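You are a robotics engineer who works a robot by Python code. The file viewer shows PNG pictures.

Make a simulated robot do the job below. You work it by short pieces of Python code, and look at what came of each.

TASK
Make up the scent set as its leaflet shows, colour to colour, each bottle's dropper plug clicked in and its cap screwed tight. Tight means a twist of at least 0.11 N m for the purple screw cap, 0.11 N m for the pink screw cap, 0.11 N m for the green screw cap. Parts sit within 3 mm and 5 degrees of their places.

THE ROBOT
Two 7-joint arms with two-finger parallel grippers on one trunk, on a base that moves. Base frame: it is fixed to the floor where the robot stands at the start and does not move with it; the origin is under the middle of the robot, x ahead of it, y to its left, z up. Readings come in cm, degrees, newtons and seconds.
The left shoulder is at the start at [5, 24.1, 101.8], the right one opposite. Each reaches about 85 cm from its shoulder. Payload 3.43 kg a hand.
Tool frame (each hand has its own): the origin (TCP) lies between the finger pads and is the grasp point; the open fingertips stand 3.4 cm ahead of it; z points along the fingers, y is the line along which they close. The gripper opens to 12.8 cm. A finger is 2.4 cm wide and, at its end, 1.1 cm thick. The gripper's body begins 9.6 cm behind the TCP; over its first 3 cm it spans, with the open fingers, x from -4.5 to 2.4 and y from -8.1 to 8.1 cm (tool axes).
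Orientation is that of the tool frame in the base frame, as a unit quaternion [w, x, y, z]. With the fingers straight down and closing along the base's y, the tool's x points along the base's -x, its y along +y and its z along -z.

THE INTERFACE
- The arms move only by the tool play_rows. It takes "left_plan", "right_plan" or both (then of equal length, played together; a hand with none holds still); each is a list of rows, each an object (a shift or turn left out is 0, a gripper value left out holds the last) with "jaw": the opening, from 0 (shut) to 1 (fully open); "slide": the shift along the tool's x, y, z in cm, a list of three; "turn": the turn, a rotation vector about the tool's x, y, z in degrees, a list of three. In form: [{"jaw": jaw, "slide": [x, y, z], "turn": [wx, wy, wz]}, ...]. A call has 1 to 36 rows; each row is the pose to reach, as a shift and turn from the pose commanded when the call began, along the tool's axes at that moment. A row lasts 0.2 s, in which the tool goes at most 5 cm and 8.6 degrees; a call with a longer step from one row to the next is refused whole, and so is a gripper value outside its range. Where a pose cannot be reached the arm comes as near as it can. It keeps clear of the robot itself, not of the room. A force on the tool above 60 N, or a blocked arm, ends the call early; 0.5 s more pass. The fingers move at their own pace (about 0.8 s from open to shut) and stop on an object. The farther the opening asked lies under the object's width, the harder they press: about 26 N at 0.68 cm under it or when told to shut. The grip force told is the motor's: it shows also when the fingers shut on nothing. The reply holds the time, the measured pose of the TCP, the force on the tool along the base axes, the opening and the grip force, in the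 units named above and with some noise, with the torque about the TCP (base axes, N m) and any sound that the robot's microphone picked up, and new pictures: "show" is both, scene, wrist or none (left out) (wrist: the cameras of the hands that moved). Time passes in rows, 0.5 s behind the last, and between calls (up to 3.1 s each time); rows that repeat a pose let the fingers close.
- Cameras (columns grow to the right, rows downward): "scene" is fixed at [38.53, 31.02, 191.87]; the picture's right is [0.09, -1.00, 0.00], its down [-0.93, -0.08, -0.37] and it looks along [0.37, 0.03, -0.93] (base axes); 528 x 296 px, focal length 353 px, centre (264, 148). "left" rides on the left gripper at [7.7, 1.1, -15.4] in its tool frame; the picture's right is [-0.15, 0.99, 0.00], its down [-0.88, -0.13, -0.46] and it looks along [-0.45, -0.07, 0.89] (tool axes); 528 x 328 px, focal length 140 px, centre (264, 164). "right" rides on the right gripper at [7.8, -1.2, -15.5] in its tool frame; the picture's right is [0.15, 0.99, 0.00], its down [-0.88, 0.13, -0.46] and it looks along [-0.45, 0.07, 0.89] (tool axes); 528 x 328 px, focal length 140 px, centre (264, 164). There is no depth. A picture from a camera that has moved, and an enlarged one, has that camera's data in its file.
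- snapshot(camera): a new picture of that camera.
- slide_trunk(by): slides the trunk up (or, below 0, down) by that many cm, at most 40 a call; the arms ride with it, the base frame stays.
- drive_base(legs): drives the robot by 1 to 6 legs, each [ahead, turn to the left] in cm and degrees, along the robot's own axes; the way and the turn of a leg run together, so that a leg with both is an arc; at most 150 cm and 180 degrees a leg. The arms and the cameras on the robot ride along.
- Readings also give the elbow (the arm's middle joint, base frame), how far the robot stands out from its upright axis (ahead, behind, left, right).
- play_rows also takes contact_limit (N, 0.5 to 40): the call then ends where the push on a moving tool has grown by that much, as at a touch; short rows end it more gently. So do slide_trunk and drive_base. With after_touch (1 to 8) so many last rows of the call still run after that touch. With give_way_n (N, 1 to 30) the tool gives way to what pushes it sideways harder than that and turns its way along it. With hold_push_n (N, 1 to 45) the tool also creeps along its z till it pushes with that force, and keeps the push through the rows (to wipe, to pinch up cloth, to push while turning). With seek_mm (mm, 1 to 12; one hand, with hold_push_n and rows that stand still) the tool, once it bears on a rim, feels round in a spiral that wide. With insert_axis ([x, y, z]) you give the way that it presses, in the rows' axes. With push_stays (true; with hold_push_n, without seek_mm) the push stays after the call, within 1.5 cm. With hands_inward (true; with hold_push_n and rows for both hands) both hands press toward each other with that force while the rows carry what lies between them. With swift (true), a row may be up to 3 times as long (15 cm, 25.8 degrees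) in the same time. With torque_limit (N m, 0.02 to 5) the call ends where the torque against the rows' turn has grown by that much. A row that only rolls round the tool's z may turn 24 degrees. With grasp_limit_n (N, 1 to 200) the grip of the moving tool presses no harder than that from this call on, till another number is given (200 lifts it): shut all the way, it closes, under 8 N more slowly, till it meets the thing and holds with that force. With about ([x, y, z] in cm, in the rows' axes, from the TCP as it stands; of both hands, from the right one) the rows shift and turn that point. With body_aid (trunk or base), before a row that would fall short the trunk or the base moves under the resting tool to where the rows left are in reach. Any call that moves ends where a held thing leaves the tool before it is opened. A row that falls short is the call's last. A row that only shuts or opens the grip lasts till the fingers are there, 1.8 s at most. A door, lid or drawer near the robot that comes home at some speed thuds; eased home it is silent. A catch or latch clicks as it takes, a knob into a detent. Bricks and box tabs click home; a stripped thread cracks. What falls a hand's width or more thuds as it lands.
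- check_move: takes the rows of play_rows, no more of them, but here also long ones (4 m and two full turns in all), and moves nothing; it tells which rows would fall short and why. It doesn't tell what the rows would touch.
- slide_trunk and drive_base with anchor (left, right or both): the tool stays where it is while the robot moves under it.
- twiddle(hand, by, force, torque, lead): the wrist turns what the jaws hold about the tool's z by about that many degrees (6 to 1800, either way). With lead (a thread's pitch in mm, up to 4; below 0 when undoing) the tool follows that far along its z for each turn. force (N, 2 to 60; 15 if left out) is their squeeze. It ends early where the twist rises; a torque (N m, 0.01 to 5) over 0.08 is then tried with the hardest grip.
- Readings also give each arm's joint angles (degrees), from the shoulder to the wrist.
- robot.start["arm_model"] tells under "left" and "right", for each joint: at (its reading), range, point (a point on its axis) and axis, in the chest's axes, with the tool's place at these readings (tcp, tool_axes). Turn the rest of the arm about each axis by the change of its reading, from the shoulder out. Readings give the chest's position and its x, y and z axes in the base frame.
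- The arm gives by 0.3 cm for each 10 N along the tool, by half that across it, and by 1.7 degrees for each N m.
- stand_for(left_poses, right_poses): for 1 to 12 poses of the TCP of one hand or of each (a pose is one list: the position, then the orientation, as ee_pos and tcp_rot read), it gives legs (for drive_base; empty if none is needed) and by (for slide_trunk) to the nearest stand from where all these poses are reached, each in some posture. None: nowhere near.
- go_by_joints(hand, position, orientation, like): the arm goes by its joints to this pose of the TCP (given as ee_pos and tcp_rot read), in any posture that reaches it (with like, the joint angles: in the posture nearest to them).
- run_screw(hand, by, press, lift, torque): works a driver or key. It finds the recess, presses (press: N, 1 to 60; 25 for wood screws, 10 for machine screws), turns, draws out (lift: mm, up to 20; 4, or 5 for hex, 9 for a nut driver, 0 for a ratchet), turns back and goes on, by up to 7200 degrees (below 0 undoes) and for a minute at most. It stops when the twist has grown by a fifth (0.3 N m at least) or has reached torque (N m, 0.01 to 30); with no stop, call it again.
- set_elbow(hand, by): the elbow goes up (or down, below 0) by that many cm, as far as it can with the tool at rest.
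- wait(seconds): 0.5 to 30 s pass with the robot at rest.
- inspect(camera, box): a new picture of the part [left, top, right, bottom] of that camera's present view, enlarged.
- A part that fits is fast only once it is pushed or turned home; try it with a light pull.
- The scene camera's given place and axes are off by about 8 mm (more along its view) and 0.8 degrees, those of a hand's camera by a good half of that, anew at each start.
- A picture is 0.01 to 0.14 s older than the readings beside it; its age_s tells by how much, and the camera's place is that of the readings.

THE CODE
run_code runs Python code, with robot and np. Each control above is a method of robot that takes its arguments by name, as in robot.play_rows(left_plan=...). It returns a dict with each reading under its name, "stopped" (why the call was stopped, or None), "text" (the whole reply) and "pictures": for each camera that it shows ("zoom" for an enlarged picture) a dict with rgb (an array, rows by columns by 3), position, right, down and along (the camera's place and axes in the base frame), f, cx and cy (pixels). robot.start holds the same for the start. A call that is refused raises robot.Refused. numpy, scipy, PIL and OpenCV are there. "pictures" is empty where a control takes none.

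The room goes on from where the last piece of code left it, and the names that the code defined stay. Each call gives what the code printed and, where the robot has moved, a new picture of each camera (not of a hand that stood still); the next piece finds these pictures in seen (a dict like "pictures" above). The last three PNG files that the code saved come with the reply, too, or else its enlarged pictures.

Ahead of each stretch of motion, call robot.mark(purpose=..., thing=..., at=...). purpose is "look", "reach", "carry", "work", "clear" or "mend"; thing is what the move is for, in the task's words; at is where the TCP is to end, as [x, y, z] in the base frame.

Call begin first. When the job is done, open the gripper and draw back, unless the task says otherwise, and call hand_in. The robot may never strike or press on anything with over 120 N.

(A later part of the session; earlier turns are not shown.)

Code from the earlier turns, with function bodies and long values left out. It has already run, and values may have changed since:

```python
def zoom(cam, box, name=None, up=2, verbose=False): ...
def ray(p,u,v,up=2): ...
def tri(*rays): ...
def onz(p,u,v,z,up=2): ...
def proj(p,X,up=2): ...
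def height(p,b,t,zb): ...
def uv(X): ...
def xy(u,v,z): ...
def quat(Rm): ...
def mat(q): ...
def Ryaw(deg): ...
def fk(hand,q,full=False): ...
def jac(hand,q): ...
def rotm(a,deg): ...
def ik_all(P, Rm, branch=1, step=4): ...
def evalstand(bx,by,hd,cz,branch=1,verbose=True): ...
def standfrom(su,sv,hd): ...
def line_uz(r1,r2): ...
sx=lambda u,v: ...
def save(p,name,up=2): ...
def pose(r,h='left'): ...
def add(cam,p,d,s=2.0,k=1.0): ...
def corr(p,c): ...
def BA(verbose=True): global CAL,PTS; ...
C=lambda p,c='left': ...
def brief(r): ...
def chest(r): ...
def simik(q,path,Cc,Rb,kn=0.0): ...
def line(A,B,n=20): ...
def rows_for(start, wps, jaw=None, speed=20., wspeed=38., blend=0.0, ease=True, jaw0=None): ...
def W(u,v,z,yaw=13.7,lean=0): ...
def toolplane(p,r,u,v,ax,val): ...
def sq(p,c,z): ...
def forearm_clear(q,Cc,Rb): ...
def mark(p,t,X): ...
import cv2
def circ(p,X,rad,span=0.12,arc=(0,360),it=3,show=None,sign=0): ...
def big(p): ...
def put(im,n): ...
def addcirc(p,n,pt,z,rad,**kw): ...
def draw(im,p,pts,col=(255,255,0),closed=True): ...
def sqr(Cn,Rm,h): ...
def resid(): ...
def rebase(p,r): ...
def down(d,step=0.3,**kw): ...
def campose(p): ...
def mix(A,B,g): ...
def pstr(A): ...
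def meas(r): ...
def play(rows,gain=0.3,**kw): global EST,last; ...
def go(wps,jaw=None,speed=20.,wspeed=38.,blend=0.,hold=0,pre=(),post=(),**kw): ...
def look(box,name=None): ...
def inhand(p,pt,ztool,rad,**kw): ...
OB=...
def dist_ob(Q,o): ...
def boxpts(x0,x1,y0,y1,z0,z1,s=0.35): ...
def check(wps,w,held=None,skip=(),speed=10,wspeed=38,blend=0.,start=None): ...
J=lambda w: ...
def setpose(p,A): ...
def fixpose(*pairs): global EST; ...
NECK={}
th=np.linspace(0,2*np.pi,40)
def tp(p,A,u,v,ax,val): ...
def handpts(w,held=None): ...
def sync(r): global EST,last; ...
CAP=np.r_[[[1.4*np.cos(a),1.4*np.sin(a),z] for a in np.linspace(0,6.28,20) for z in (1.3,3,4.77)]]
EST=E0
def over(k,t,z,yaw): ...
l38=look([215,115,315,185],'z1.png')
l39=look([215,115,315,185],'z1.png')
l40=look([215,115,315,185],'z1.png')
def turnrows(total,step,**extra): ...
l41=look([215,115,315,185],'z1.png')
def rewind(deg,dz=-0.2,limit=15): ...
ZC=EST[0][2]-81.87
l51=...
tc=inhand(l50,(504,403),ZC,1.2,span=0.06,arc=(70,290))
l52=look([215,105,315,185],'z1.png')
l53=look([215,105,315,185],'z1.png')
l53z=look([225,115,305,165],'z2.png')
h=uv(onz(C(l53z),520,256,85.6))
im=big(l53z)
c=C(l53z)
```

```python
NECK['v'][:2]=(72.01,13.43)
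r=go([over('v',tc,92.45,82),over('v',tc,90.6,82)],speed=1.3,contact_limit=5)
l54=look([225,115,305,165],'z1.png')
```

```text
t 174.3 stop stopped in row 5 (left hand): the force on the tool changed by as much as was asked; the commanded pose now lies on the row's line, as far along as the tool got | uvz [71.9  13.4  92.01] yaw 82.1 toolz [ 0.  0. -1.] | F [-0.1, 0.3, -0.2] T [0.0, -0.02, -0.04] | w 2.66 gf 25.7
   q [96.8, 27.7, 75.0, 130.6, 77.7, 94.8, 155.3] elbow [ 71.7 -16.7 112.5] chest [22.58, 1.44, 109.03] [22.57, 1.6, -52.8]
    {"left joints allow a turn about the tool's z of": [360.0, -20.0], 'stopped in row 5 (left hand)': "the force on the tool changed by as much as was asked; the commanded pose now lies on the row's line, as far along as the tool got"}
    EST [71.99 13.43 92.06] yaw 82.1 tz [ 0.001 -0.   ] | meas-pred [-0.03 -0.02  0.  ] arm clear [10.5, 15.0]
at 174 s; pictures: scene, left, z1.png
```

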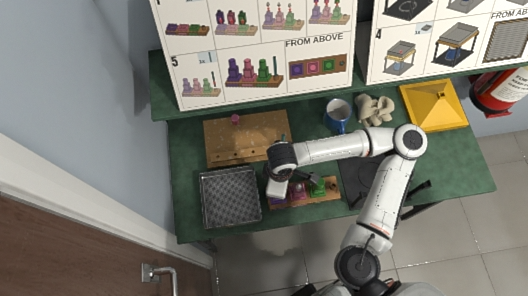

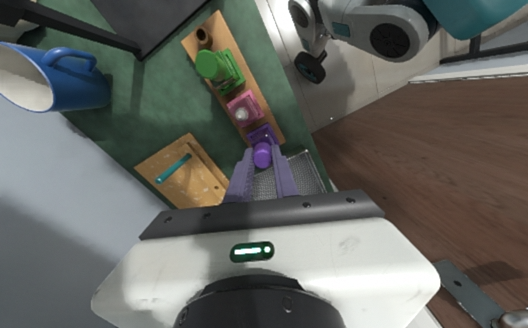

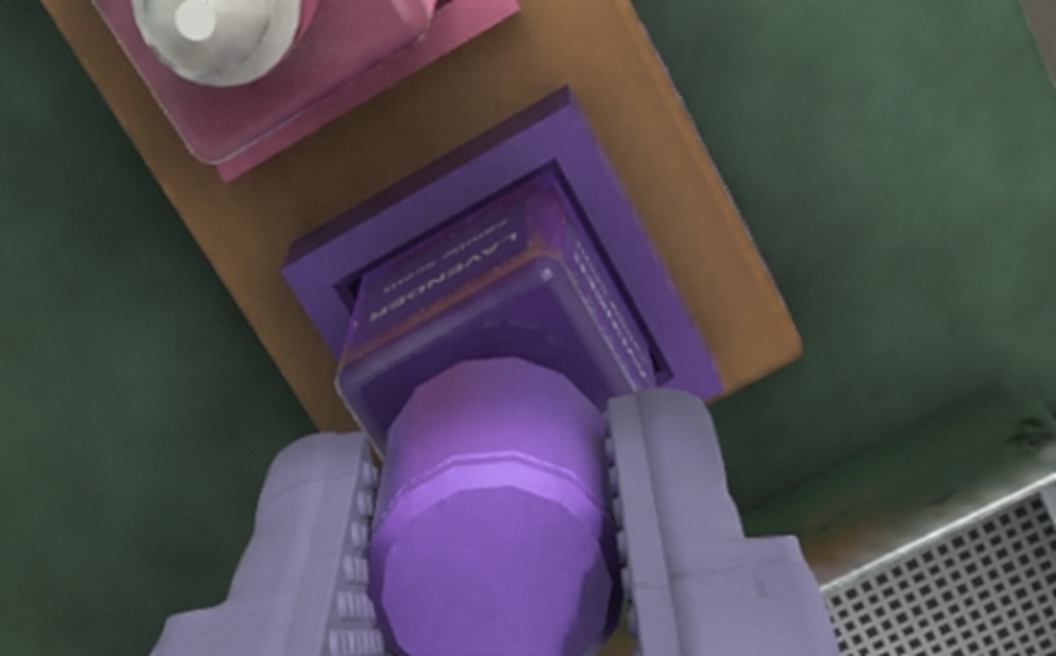

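```python
fixpose((l54,dict(vBR=(281,271),vFR=(572,101),vFL=(725,388),pBL=(225,184),pFL=(522,9))))
print('cap bottom centre',uv(EST[0]+EST[1]@[tc[0],tc[1],4.75]),NECK['v'])
h=uv(onz(C(l54),547,273,85.6)); print('neck from corner',h+[1.44,1.47,0])
# in tool frame: neck centre minus cap centre for each trial
for nm,p,pt,t_ in [('g touch1',l38,(489,196),(-0.045,-0.01)),('g touch2',l39,(504,190),(-0.045,-0.01)),('g seated',l40,(499,202),(-0.045,-0.01)),('v seek',l52,(533,255),(0.007,-0.01)),('v now',l54,(547,273),(0.007,-0.01))]:
    P,Rm=p['tcp']; N=onz(C(p),*pt,85.6)+xy(1.44,1.47,0); print(nm,(Rm.T@(N-P))[:2]-t_,P[2])
```

```text
fix [ 0.04 -0.06  0.  ] [-0.    0.   -0.05] res [-1.0, -2.0, -0.0, 2.0, 1.0, 1.0, 2.0, -0.0, -1.0, -1.0] -> [72.02 13.37 92.06] yaw 82.0 tz [ 0. -0.]
cap bottom centre [72.033 13.357 87.311] [72.01 13.43 87.3 ]
neck from corner [71.996 13.42  85.6  ]
g touch1 [-0.044 -0.163] 92.08293133090008
g touch2 [0.099 0.117] 91.81930074024703
g seated [0.147 0.048] 90.92967086665007
v seek [-0.066 -0.116] 92.08737113851137
v now [-0.045  0.058] 92.06115699536328
at 174 s; pictures: none, as the robot has not moved
```

```python
def overlay(p,t_,half=3.0):
    P,Rm=p['tcp']; c=C(p); A=P+Rm@[t_[0],t_[1],P[2]-85.4]
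    # rectified view of the plane z=85.4, centred on the cap's axis, tool-aligned
    n=520; g=np.linspace(-half,half,n); ex=-Rm[:,0]*[1,1,0]; ey=Rm[:,1]*[1,1,0]
    Pw=A+g[:,None,None]*ex+g[None,:,None]*ey; d=(Pw-c['position'])@np.c_[c['right'],c['down'],c['along']]
    mx=(c['cx']+c['f']*d[...,0]/d[...,2]-.5).astype(np.float32); my=(c['cy']+c['f']*d[...,1]/d[...,2]-.5).astype(np.float32)
    im=cv2.remap(np.array(p['rgb']).astype(np.uint8),mx,my,cv2.INTER_CUBIC); im=(255*(im/255.)**0.6).astype(np.uint8)
    S=np.array([[(X-A)@ey,(X-A)@ex] for X in sqr(A,Ryaw(13.7),1.7)]); S=(S+half)/(2*half)*(n-1)
    cv2.polylines(im,[np.round(S*8).astype(np.int32)],True,(255,255,0),1,cv2.LINE_AA,3); return im
put(np.hstack([overlay(l40,(-0.045,-0.01)),overlay(l54,(0.007,-0.01))]),'z1.png')
put(np.hstack([overlay(l41,(-0.06,-0.01)),overlay(l39,(-0.045,-0.01))]),'z2.png')
```

```text
at 174 s; pictures: z1.png, z2.png
```

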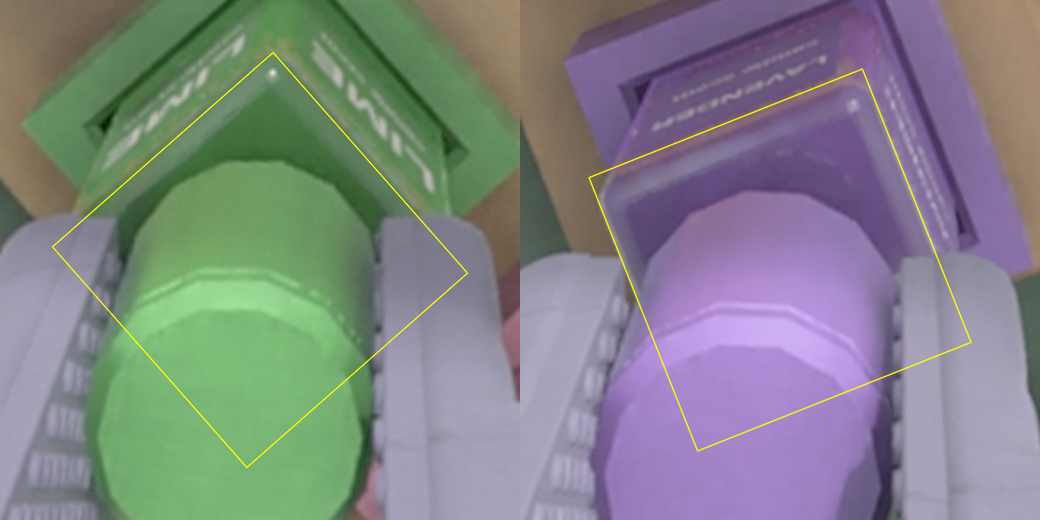

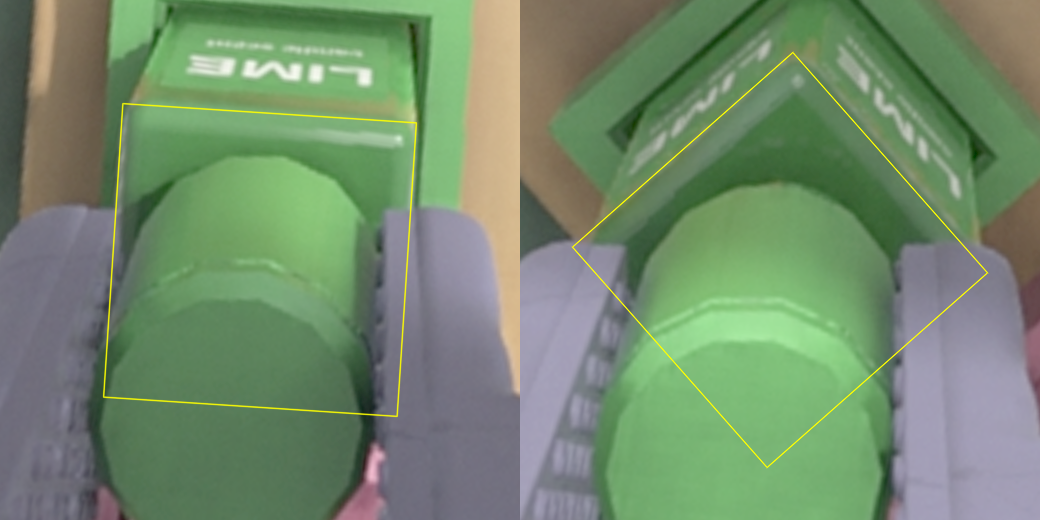

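```python
rows=[{'slide':[-0.08,0.01,-0.15]},{'slide':[-0.16,0.02,-0.15]}]+[{'slide':[-0.16,0.02,-0.15+0.25*(i+1)]} for i in range(7)]
r=play(rows,contact_limit=7)
l55=look([225,115,305,165],'z1.png')
put(overlay(l55,(0.007,-0.01)),'z2.png')
```

```text
t 176.7 stop stopped in row 9 (left hand): the force on the tool changed by as much as was asked; the commanded pose now lies on the row's line, as far along as the tool got | uvz [72.11 13.56 91.02] yaw 82.1 toolz [ 0.  0. -1.] | F [0.9, -0.5, 0.7] T [0.01, 0.01, 0.02] | w 2.66 gf 26.4
   q [96.4, 28.0, 77.3, 131.0, 79.4, 93.5, 155.1] elbow [ 71.9 -16.7 112.8] chest [22.58, 1.44, 109.03] [22.57, 1.6, -52.8]
    {"left joints allow a turn about the tool's z of": [360.0, -10.0], 'stopped in row 9 (left hand)': "the force on the tool changed by as much as was asked; the commanded pose now lies on the row's line, as far along as the tool got"}
    EST [72.05 13.54 91.02] yaw 82.1 tz [ 0.001 -0.   ] | meas-pred [-0.02  0.03  0.  ] arm clear [10.4, 14.7]
at 177 s; pictures: scene, left, z1.png, z2.png
```

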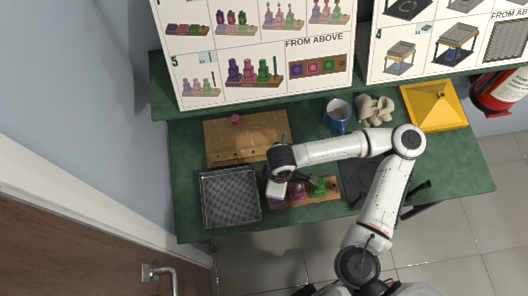

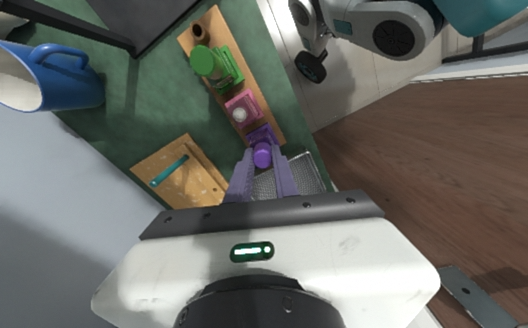

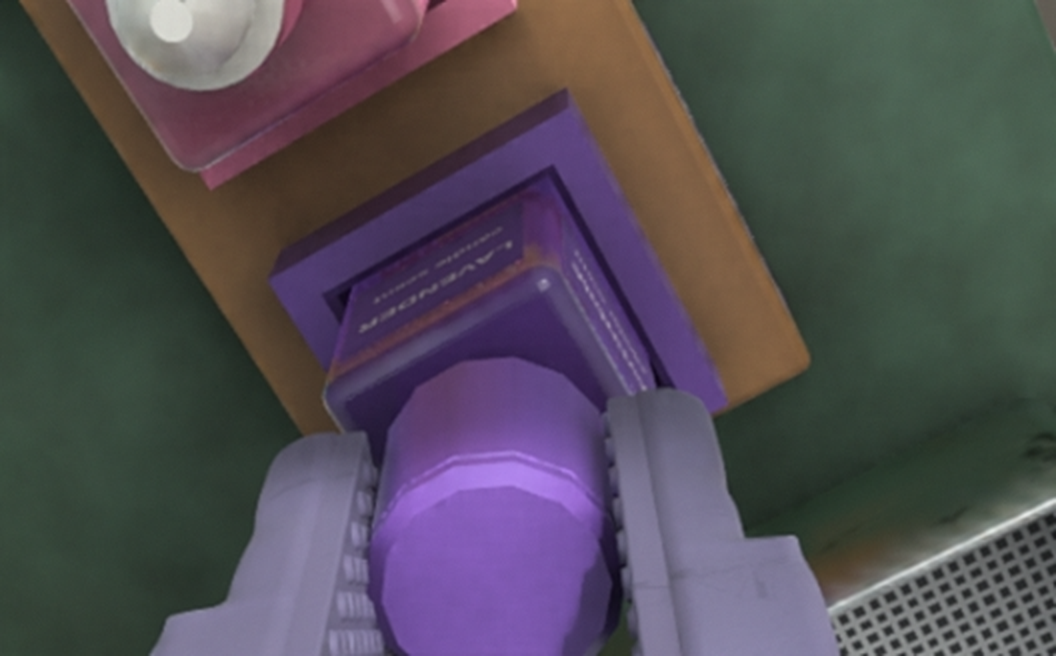

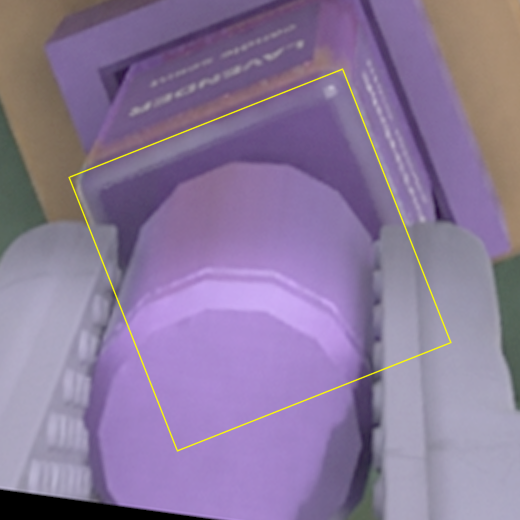

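```python
mark('work','purple screw cap',xy(72.03,13.5,90.3))
r=play(turnrows(315,15),hold_push_n=6,torque_limit=0.09,grasp_limit_n=15)
if not r['stopped']:
    r=rewind(315,dz=-0.25)
    r=play(turnrows(315,15),hold_push_n=6,torque_limit=0.09)
l56=look([215,115,315,185],'z1.png'); s56=zoom('scene',[260,165,348,214],'z2.png')
```

```text
t 181.4 stop None | uvz [71.91 13.6  90.91] yaw 127.3 toolz [-0.003  0.003 -1.   ] | F [-1.1, 0.8, 5.4] T [-0.12, 0.08, 0.04] | w 2.65 gf 16.5
   q [140.3, 20.0, 80.5, 130.9, 56.2, 53.7, -143.7] elbow [ 64.7 -10.3 131.2] chest [22.54, 1.41, 109.04] [22.57, 1.6, -52.8]
    {"left joints allow a turn about the tool's z of": [60.0, -330.0]}
    EST [72.   13.55 90.88] yaw 127.2 tz [-0.001  0.001] | meas-pred [-0.1   0.01  0.  ] arm clear [11.1, 26.0]
t 187.2 stop None | uvz [72.09 13.39 90.97] yaw 81.8 toolz [-0.001  0.002 -1.   ] | F [0.1, -0.2, -0.3] T [-0.01, 0.02, 0.0] | w 2.65 gf 14.9
   q [95.8, 27.9, 77.9, 131.0, 79.9, 93.6, 154.8] elbow [ 71.5 -16.4 111.9] chest [22.58, 1.44, 109.04] [22.57, 1.6, -52.8]
    {"left joints allow a turn about the tool's z of": [360.0, -20.0]}
    EST [72.05 13.48 91.  ] yaw 82.0 tz [-0.001  0.001] | meas-pred [ 0.1  -0.11 -0.24] arm clear [10.5, 14.5]
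t 191.8 stop None | uvz [71.96 13.47 90.56] yaw 127.3 toolz [ 0.003  0.003 -1.   ] | F [0.3, 0.7, 5.9] T [-0.05, 0.07, 0.01] | w 2.63 gf 15.8
   q [137.6, 20.4, 80.6, 131.4, 59.1, 55.4, -145.8] elbow [ 65.3 -11.  130. ] chest [22.54, 1.43, 109.04] [22.57, 1.6, -52.8]
    {"left joints allow a turn about the tool's z of": [60.0, -330.0]}
    EST [72.01 13.5  90.61] yaw 127.1 tz [0.001 0.002] | meas-pred [-0.08  0.02  0.  ] arm clear [11.3, 25.4]
at 192 s; pictures: scene, left, z1.png, z2.png
```

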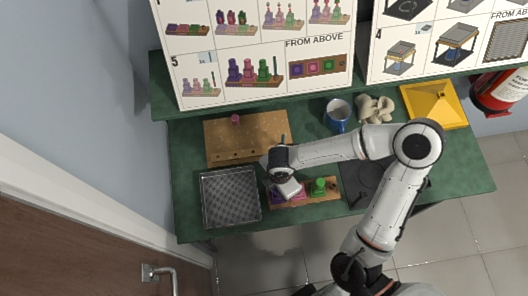

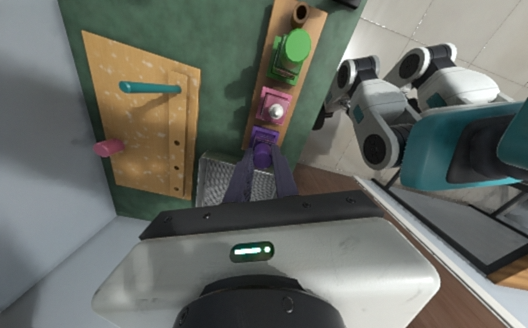

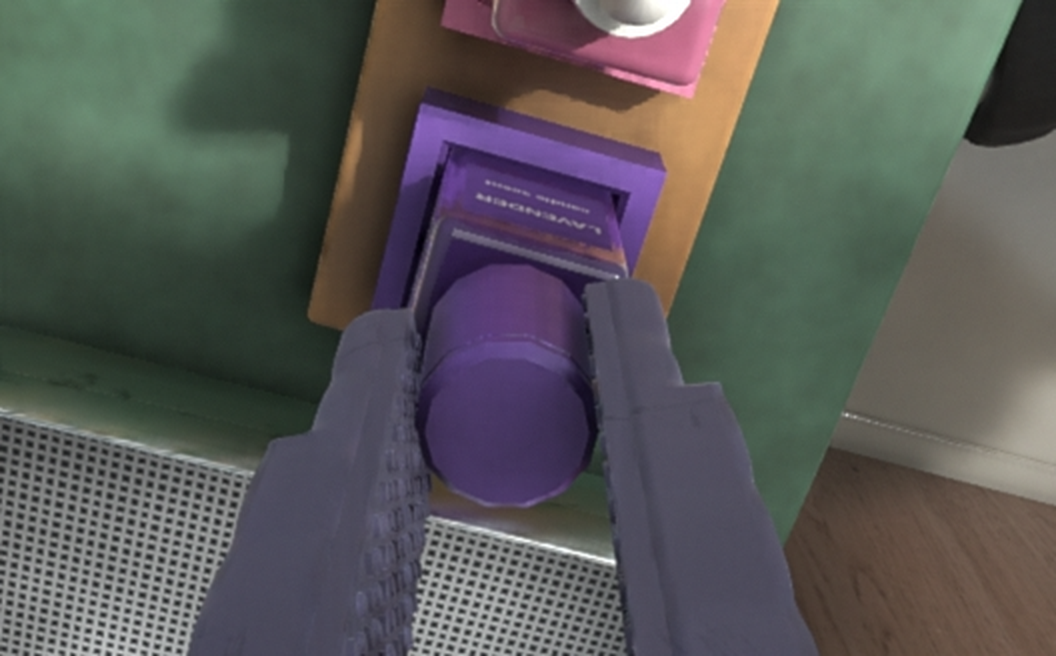

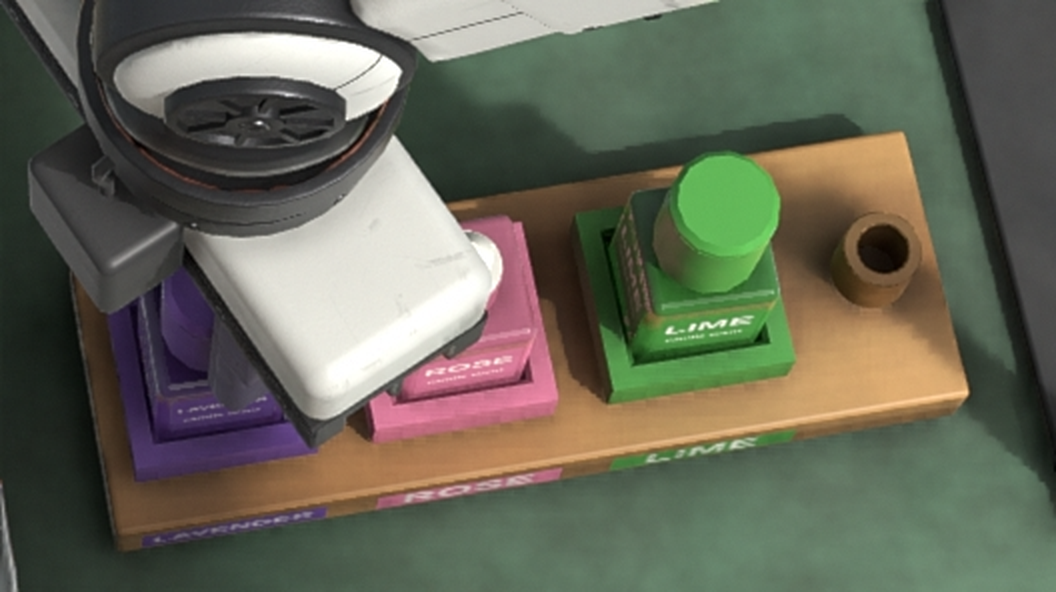

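```python
r=rewind(315,dz=-0.25)
r=play(turnrows(280,8),hold_push_n=8,torque_limit=0.08)
l57=look([225,130,305,182],'z1.png')
```

```text
t 198.2 stop None | uvz [71.88 13.54 90.39] yaw 82.1 toolz [-0.006  0.003 -1.   ] | F [-0.4, 0.0, 0.6] T [0.02, -0.03, -0.01] | w 2.63 gf 15.0
   q [95.5, 27.9, 78.7, 131.0, 80.3, 93.3, 155.2] elbow [ 71.9 -16.5 112. ] chest [22.58, 1.44, 109.04] [22.57, 1.6, -52.8]
    {"left joints allow a turn about the tool's z of": [360.0, -10.0]}
    EST [72.   13.45 90.63] yaw 82.1 tz [-0.003  0.001] | meas-pred [-0.01 -0.08 -0.42] arm clear [10.5, 14.3]
t 200.9 stop stopped in row 11 (left hand): the torque grew by the amount asked; the commanded pose is now the measured one | uvz [71.98 13.49 90.38] yaw 7.7 toolz [ 0.002 -0.    -1.   ] | F [0.3, -0.9, 0.1] T [-0.02, 0.02, -0.08] | w 2.63 gf 14.6
   q [101.6, 26.7, 78.7, 131.4, 78.3, 87.5, 81.6] elbow [ 71.3 -16.9 114.9] chest [22.58, 1.44, 109.02] [22.57, 1.6, -52.8]
    {"left joints allow a turn about the tool's z of": [300.0, -90.0], 'stopped in row 11 (left hand)': 'the torque grew by the amount asked; the commanded pose is now the measured one'}
    EST [72.   13.46 90.4 ] yaw 7.7 tz [0.001 0.001] | meas-pred [-0.01  0.02  0.  ] arm clear [10.9, 16.4]
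at 201 s; pictures: scene, left, z1.png
```

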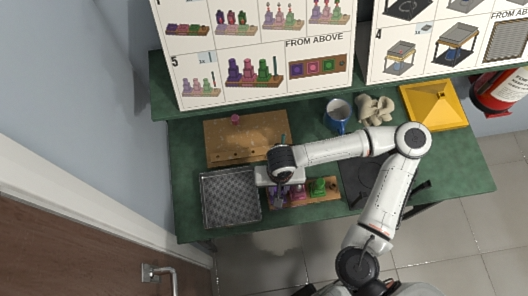

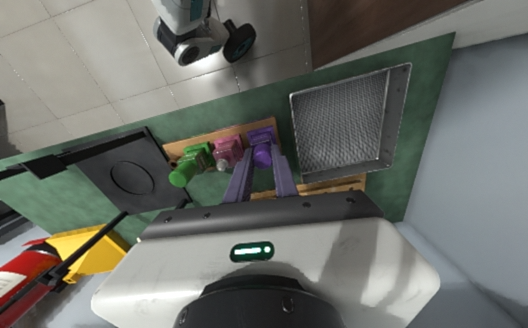

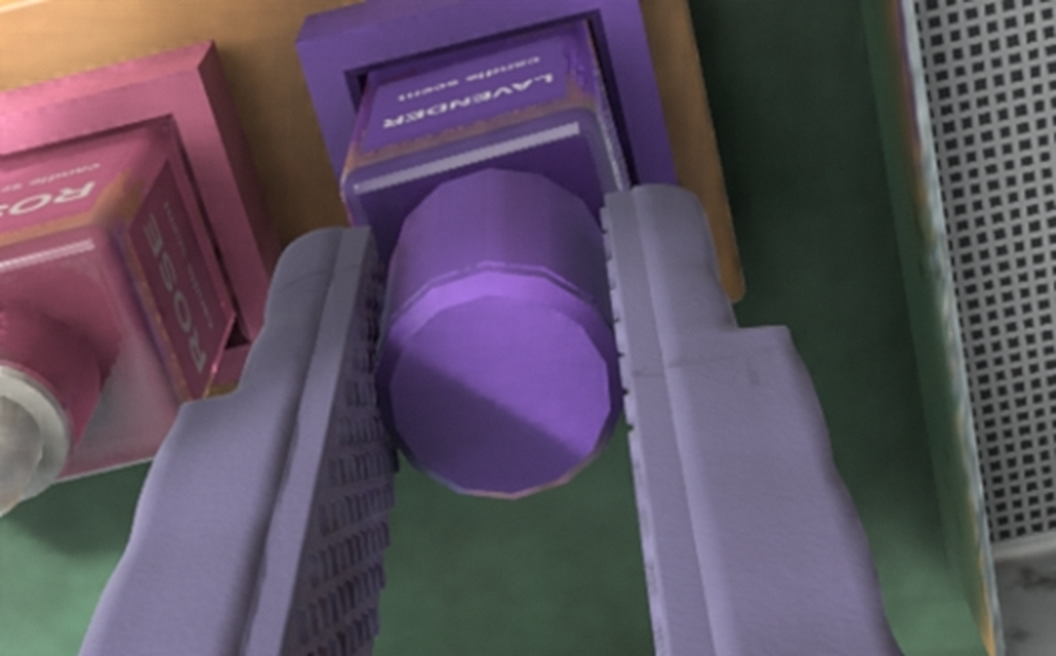

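```python
r=play([{'slide':[0,0,0],'jaw':0.0}]+turnrows(19,2.0),hold_push_n=10,torque_limit=0.32,grasp_limit_n=200)
l58=look([225,130,305,182],'z1.png')
```

```text
t 204.7 stop None | uvz [71.96 13.49 90.36] yaw -10.7 toolz [ 0.003  0.001 -1.   ] | F [-0.4, -1.7, 10.9] T [-0.1, 0.03, 0.22] | w 2.64 gf 25.6
   q [103.3, 26.6, 78.9, 131.4, 77.8, 85.9, 63.6] elbow [ 71.  -16.6 115.6] chest [22.53, 1.59, 109.03] [22.57, 1.6, -52.8]
    {"left joints allow a turn about the tool's z of": [280.0, -110.0]}
    EST [71.97 13.46 90.39] yaw -10.9 tz [0.002 0.001] | meas-pred [-0.04 -0.    0.  ] arm clear [11.0, 17.0]
at 205 s; pictures: scene, left, z1.png
```

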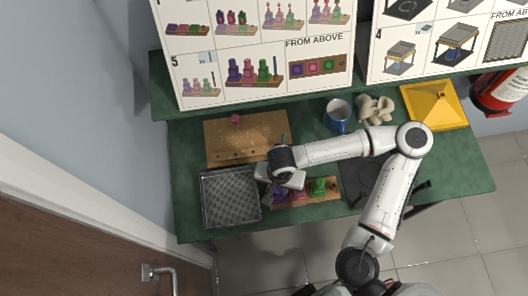

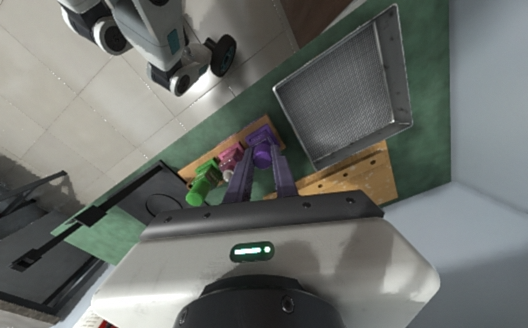

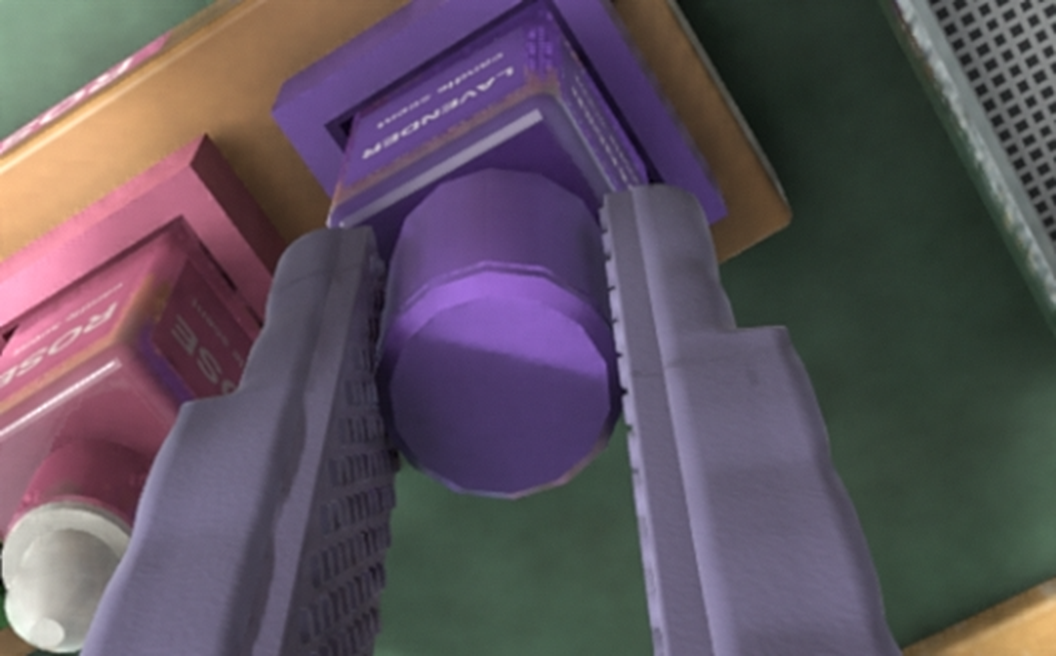

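```python
mark('clear','purple screw cap',xy(72,13.45,93.6))
r=play([{'slide':[0,0,0],**J(4.2)}],gain=0.8)
OB['vneck']=(72.0,13.44,0,1.42,None,89.2); OB['pcap']=(101.52,23.18,0,1.42,None,81.95)
wp=[W(72.2,13.35,93.8,-8),W(76.5,13.8,93.6,3),W(80.3,14.3,85.2),W(85,14.8,84.6),W(91.5,19,84.4),W(97,23.2,83.6),W(101.45,23.2,83.1)]
check(wp,4.2,blend=0.9,speed=13)
rows,_=rows_for(EST,wp,None,13,38,0.9); print(robot.check_move(left_plan=rows)['text'])
```

```text
t 206.5 stop None | uvz [71.96 13.49 90.39] yaw -10.7 toolz [ 0.003  0.001 -1.   ] | F [0.8, 0.3, 0.2] T [0.02, -0.01, 0.0] | w 4.24 gf 0.1
   q [103.4, 26.4, 78.7, 131.5, 77.7, 86.0, 63.5] elbow [ 71.1 -16.7 115.7] chest [22.55, 1.39, 109.08] [22.57, 1.6, -52.8]
    {'left_mean force': [0.22, -0.04, -0.15], 'right_mean force': [-0.15, 0.2, -0.08], "left joints allow a turn about the tool's z of": [280.0, -110.0]}
    EST [71.96 13.46 90.41] yaw -10.7 tz [0.002 0.002] | meas-pred [-0.02 -0.    0.02] arm clear [11.1, 17.1]
17 rows {'vbot': 1.33, 'vneck': 0.47, 'pbot': 1.85, 'rack': 1.03, 'tray': 1.13, 'pcap': 0.66} forearm [ 1.9 12.7] q [ 91.  72.  98.  35.  82.  85. 141.] elbow [ 77.1   5.8 109. ]
every row is in reach
at 207 s; pictures: scene, left
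```

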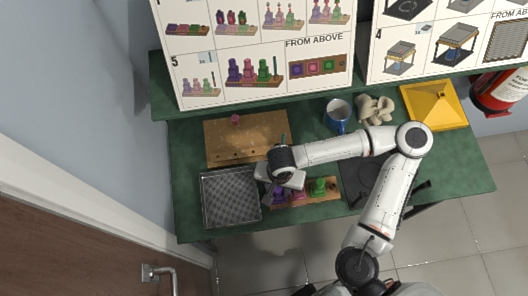

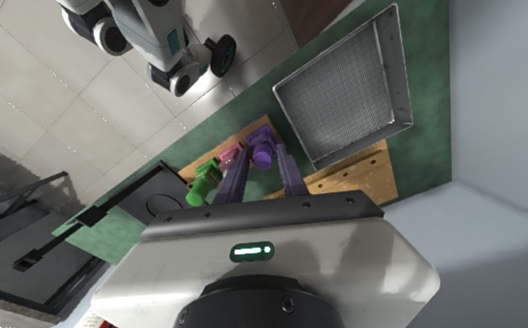

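```python
mark('reach','pink screw cap',xy(101.45,23.2,83.1))
r=go(wp,speed=13,blend=0.9)
l59=look([215,122,315,184],'z1.png'); l59b=look([160,30,360,180],'z2.png')
```

```text
t 210.3 stop None | uvz [101.43  23.05  82.48] yaw 13.3 toolz [-0.004  0.002 -1.   ] | F [-0.3, -0.4, -1.0] T [-0.04, -0.05, 0.02] | w 4.24 gf 0.0
   q [91.1, 71.0, 99.6, 35.2, 80.8, 84.2, 140.4] elbow [ 76.7   5.9 108.6] chest [22.55, 1.4, 109.08] [22.57, 1.6, -52.8]
    {"left joints allow a turn about the tool's z of": [310.0, -30.0]}
    EST [101.47  23.12  82.48] yaw 13.5 tz [-0.002  0.002] | meas-pred [ 0.05 -0.15  0.  ] arm clear [3.1, 16.7]
at 210 s; pictures: scene, left, z1.png, z2.png
```

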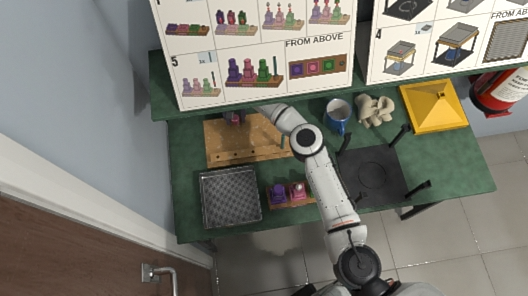

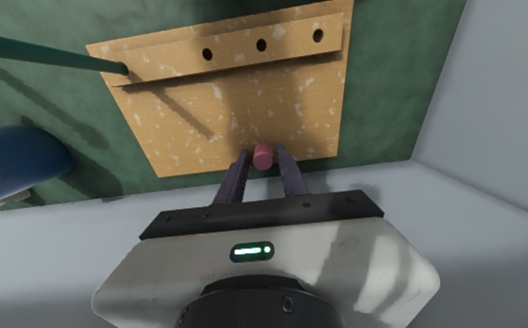

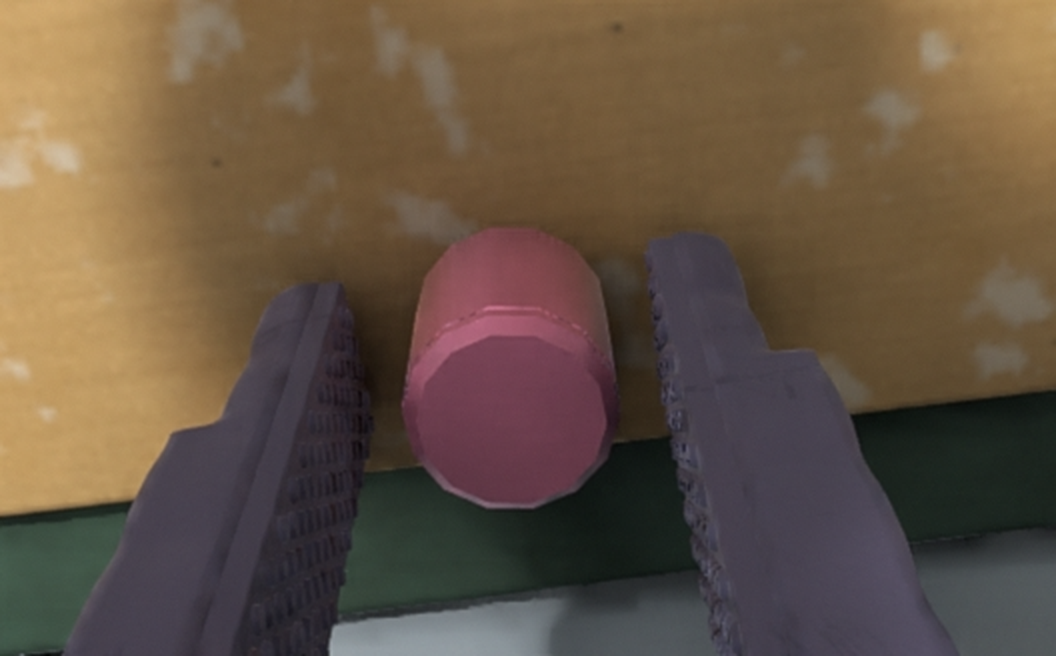

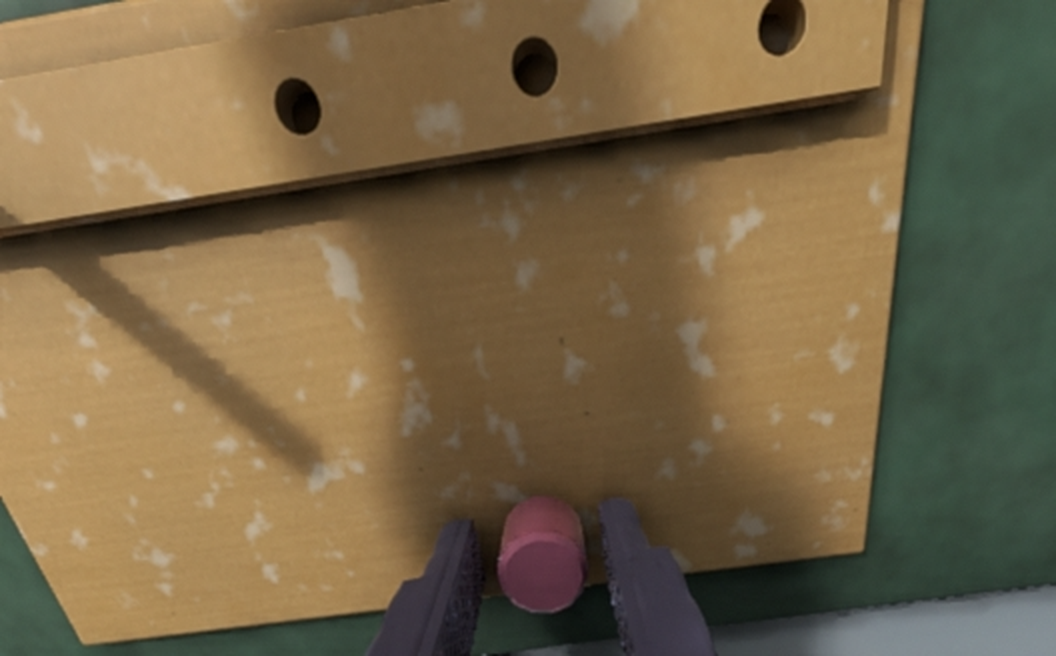

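```python
fixpose((l59b,dict(hole3=(298,106),hole2=(535,66),hole1=(782,26),bBL=(865,551),bBR=(84,644))),(l59,{}))
t=inhand(l59,(512,420),EST[0][2]-81.87,1.2,span=0.06,arc=(70,290))
s=[float(t[0])+0.06,float(t[1]),float(EST[0][2]-83.0)]
r=play([{'slide':s},{'slide':s,'jaw':0.0}])
l60=look([215,122,315,184],'z2.png')
ZC=EST[0][2]-81.87; tc=inhand(l60,(505,409),ZC,1.2,span=0.09,arc=(70,290))
del OB['pcap']; u1,v1=uv(EST[0])[:2]; te=tc+[0.09,0.03,0]
wp=[W(u1,v1,83.7),W(94,17,84.85),W(91,14.8,84.85),W(84.5,13.6,84.85),W(80.3,10,85.0,22),W(75.8,7.2,94.4,55),over('p',te,94.15,72)]
check(wp,2.8,CAP,blend=0.7,speed=13)
```

```text
fix [ 0.03 -0.04 -0.01] [ 0.03  0.03 -0.07] res [-0.0, 1.0, -0.0, -0.0, 1.0, -1.0, -1.0, 1.0, 0.0, -1.0] -> [101.51  23.07  82.48] yaw 13.4 tz [-0.002  0.002]
in hand [0.026 0.112 0.606] 1.194 0.007 world [101.48   23.187  81.87 ]
t 211.9 stop None | uvz [101.39  23.11  83.16] yaw 13.3 toolz [ 0.002  0.002 -1.   ] | F [0.0, -0.9, 1.1] T [-0.02, 0.02, 0.01] | w 2.65 gf 26.0
   q [92.3, 70.7, 97.7, 36.2, 81.4, 84.6, 139.6] elbow [ 77.    5.4 109.1] chest [22.55, 1.39, 109.08] [22.57, 1.6, -52.8]
    {"left joints allow a turn about the tool's z of": [310.0, -30.0]}
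    EST [101.4   23.15  83.05] yaw 13.4 tz [-0.     0.002] | meas-pred [-0.04 -0.07  0.1 ] arm clear [2.8, 16.7]
in hand [-0.037 -0.002  1.185] 1.198 0.007 world [101.437  23.148  81.87 ]
18 rows {'pneck': 0.43, 'rod': 1.59, 'rack': 0.48} forearm [ 1.3 12.8] q [ 99.  13.  72. 134.  72.  95. 156.] elbow [ 66.2 -22.2 114.5]
at 212 s; pictures: scene, left, z2.png
```

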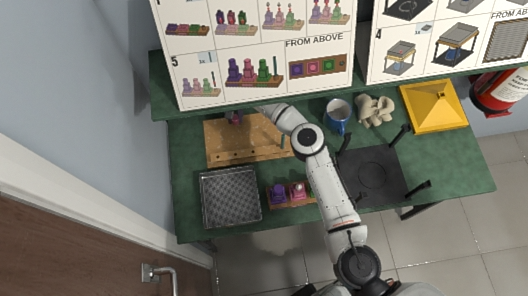

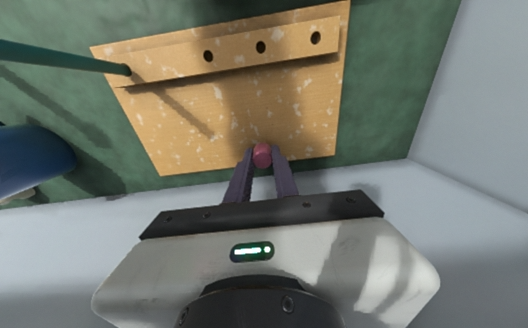

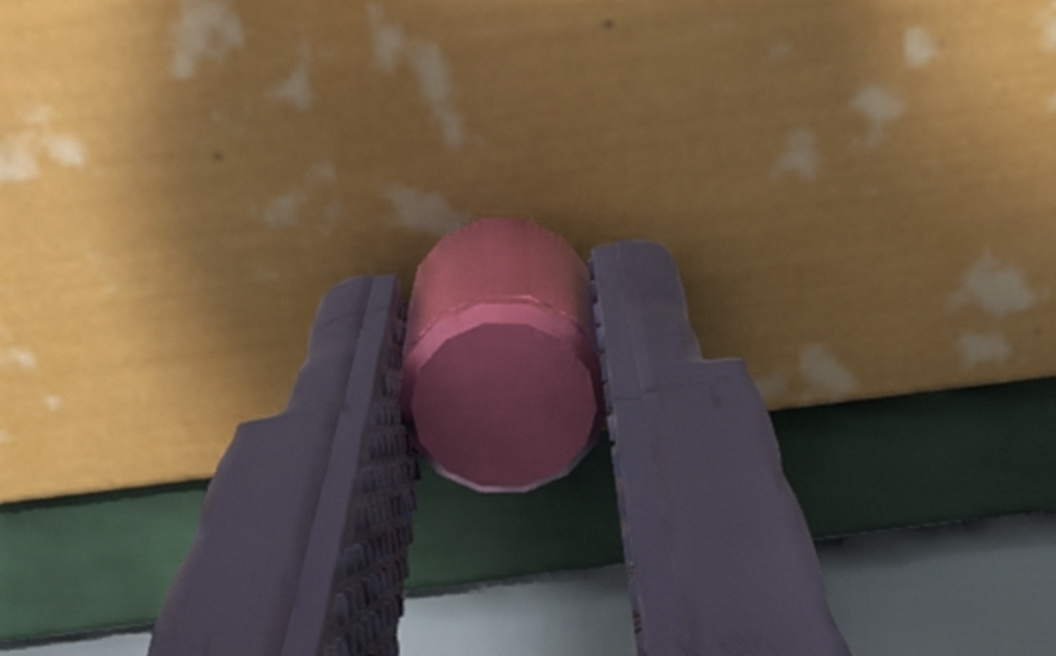

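```python
mark('carry','pink screw cap',xy(71.95,7.1,90.95))
wp=wp[:-1]+[over('p',te,94.3,72),over('p',te,92.7,72)]
r=go(wp,speed=12,blend=0.6,gain=0.8)
l61=look([222,112,306,167],'z1.png')
```

```text
t 216.3 stop None | uvz [71.82  7.13 92.85] yaw 72.0 toolz [ 0.001 -0.002 -1.   ] | F [-0.1, -0.7, 0.5] T [-0.01, 0.0, -0.02] | w 2.65 gf 25.7
   q [97.0, 13.4, 73.8, 134.6, 74.9, 95.4, 155.2] elbow [ 66.4 -22.3 113.4] chest [22.57, 1.39, 109.03] [22.57, 1.6, -52.8]
    {"left joints allow a turn about the tool's z of": [360.0, -20.0]}
    EST [71.88  7.11 92.83] yaw 72.0 tz [ 0.001 -0.002] | meas-pred [-0.09  0.03  0.16] arm clear [11.3, 14.5]
at 216 s; pictures: scene, left, z1.png
```

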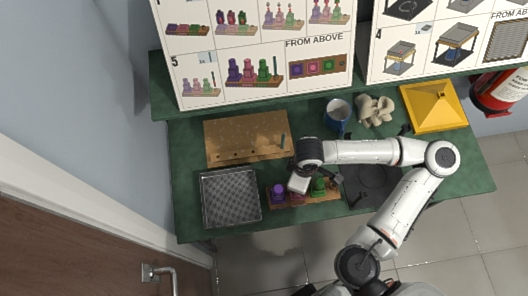

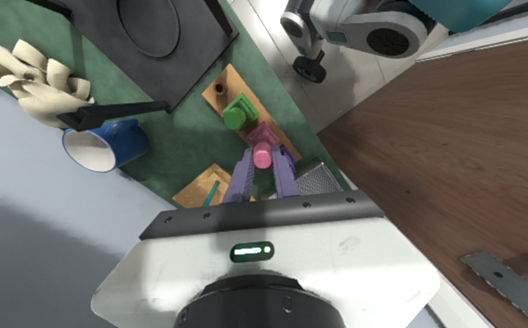

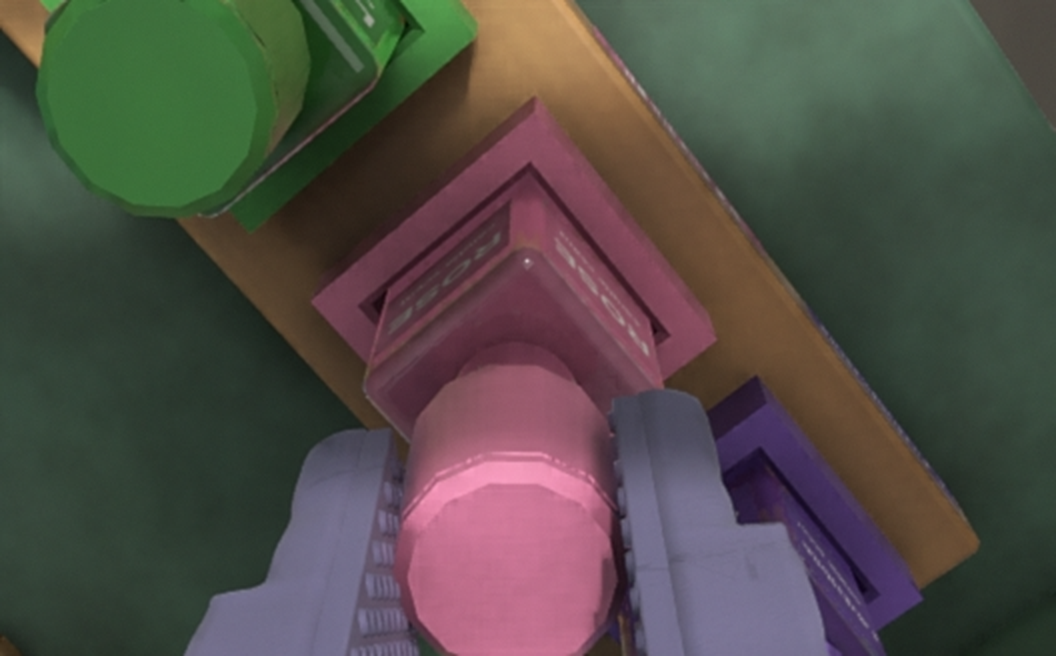

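```python
E0=EST; fixpose((l55,dict(vBR=(269,277),vFR=(572,106),vFL=(729,402),pBL=(211,191),pFL=(519,8)))); EST=E0
fixpose((l61,dict(pBR=(309,302),pFR=(536,111),pFL=(717,341),gBL=(252,234),gFL=(479,36),vFL=(923,600))))
for nm,p,pt,t_ in [('v seated',l55,(543,285),(0.007,-0.01)),('p now',l61,(527,263),tc[:2])]:
    P,Rm=p['tcp']; N=onz(C(p),*pt,85.6)+xy(1.44,1.47,0); off=(Rm.T@(N-P))[:2]-t_; print(nm,off,P[2],uv(N))
d=off-[0.10,0.04]; print(d)
rows=[{'slide':[float(d[0]),float(d[1]),0.28*(i+1)]} for i in range(8)]
r=play(rows,contact_limit=7)
l62=look([222,112,306,167],'z1.png')
```

```text
fix [ 0.01 -0.02  0.02] [0.01 0.01 0.02] res [-1.0, 1.0, -1.0, 0.0, 1.0, 1.0, 2.0, -2.0, -1.0, -1.0] -> [72.06 13.52 91.04] yaw 82.1 tz [0.001 0.   ]
fix [ 0.05 -0.05  0.04] [-0.01 -0.01  0.23] res [1.0, -1.0, -0.0, -0.0, 1.0, -1.0, -2.0, 0.0, -1.0, 2.0, 1.0, 0.0] -> [71.93  7.07 92.87] yaw 72.2 tz [ 0.001 -0.002]
v seated [0.102 0.011] 91.0426716673502 [72.021 13.417 85.6  ]
p now [ 0.028 -0.021] 92.86718088389746 [71.958  7.049 85.6  ]
[-0.072 -0.061]
t 218.1 stop stopped in row 7 (left hand): the force on the tool changed by as much as was asked; the commanded pose now lies on the row's line, as far along as the tool got | uvz [72.06  7.2  91.81] yaw 71.9 toolz [ 0.001 -0.002 -1.   ] | F [-0.4, -0.5, -0.1] T [0.01, -0.02, -0.01] | w 2.65 gf 26.4
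   q [96.3, 13.5, 76.1, 134.9, 77.0, 94.5, 155.1] elbow [ 66.7 -22.4 112.6] chest [22.6, 1.38, 108.96] [22.57, 1.6, -52.8]
    {"left joints allow a turn about the tool's z of": [360.0, -20.0], 'stopped in row 7 (left hand)': "the force on the tool changed by as much as was asked; the commanded pose now lies on the row's line, as far along as the tool got"}
    EST [72.05  7.15 91.92] yaw 72.1 tz [ 0.001 -0.002] | meas-pred [0.05 0.1  0.  ] arm clear [11.1, 14.1]
at 218 s; pictures: scene, left, z1.png
```

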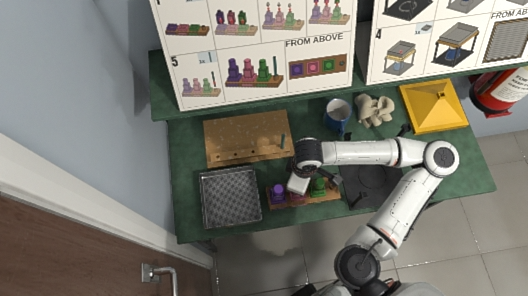

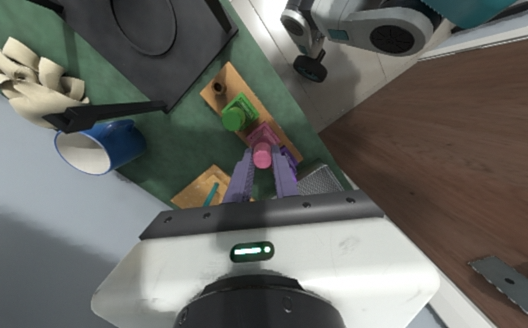

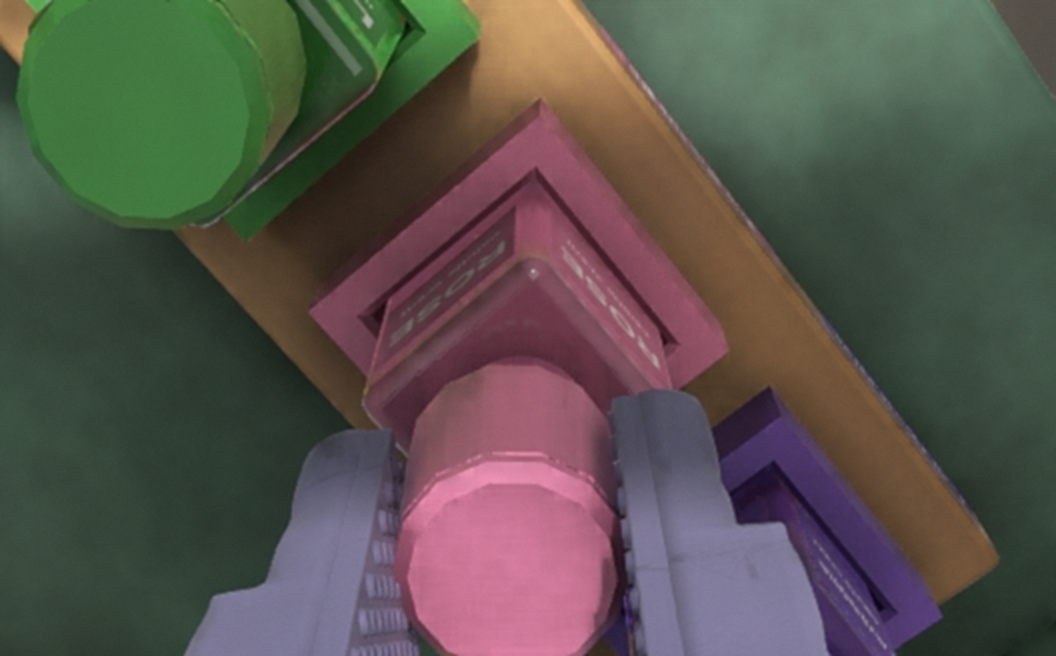

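```python
fixpose((l62,dict(pBR=(307,314),pFR=(542,113),pFL=(730,352),gBL=(247,242),gFL=(483,36),vFL=(944,618))))
p=l62; P,Rm=p['tcp']; N=onz(C(p),533,272,85.6)+xy(1.44,1.47,0); off=(Rm.T@(N-P))[:2]-tc[:2]; print(off,P[2],uv(N))
```

```text
fix [ 0.05 -0.04 -0.08] [-0.02 -0.01  0.03] res [2.0, -2.0, 0.0, 1.0, 1.0, -2.0, -1.0, 0.0, -1.0, 2.0, -1.0, 0.0] -> [72.09  7.11 91.85] yaw 72.1 tz [ 0.001 -0.002]
[0.162 0.088] 91.84555137510029 [71.961  7.032 85.6  ]
at 218 s; pictures: none, as the robot has not moved
```

```python
rows=[{'slide':[0.06,0.06,-0.05]}]+[{'slide':[0.06,0.06,0.25*(i+1)]} for i in range(5)]
r=play(rows,contact_limit=8)
l63=look([222,112,306,167],'z1.png')
```

```text
t 219.3 stop stopped in row 4 (left hand): the force on the tool changed by as much as was asked; the commanded pose now lies on the row's line, as far along as the tool got | uvz [72.05  7.19 91.81] yaw 71.9 toolz [ 0.003 -0.003 -1.   ] | F [0.8, 0.6, 1.8] T [-0.01, 0.01, -0.02] | w 2.64 gf 25.9
   q [96.2, 13.5, 76.1, 134.9, 77.0, 94.5, 155.1] elbow [ 66.3 -22.4 112.8] chest [22.59, 1.38, 108.96] [22.57, 1.6, -52.8]
    {"left joints allow a turn about the tool's z of": [360.0, -20.0], 'stopped in row 4 (left hand)': "the force on the tool changed by as much as was asked; the commanded pose now lies on the row's line, as far along as the tool got"}
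    EST [72.03  7.14 91.92] yaw 72.0 tz [ 0.002 -0.002] | meas-pred [0.04 0.11 0.  ] arm clear [11.1, 14.0]
at 219 s; pictures: scene, z1.png
```

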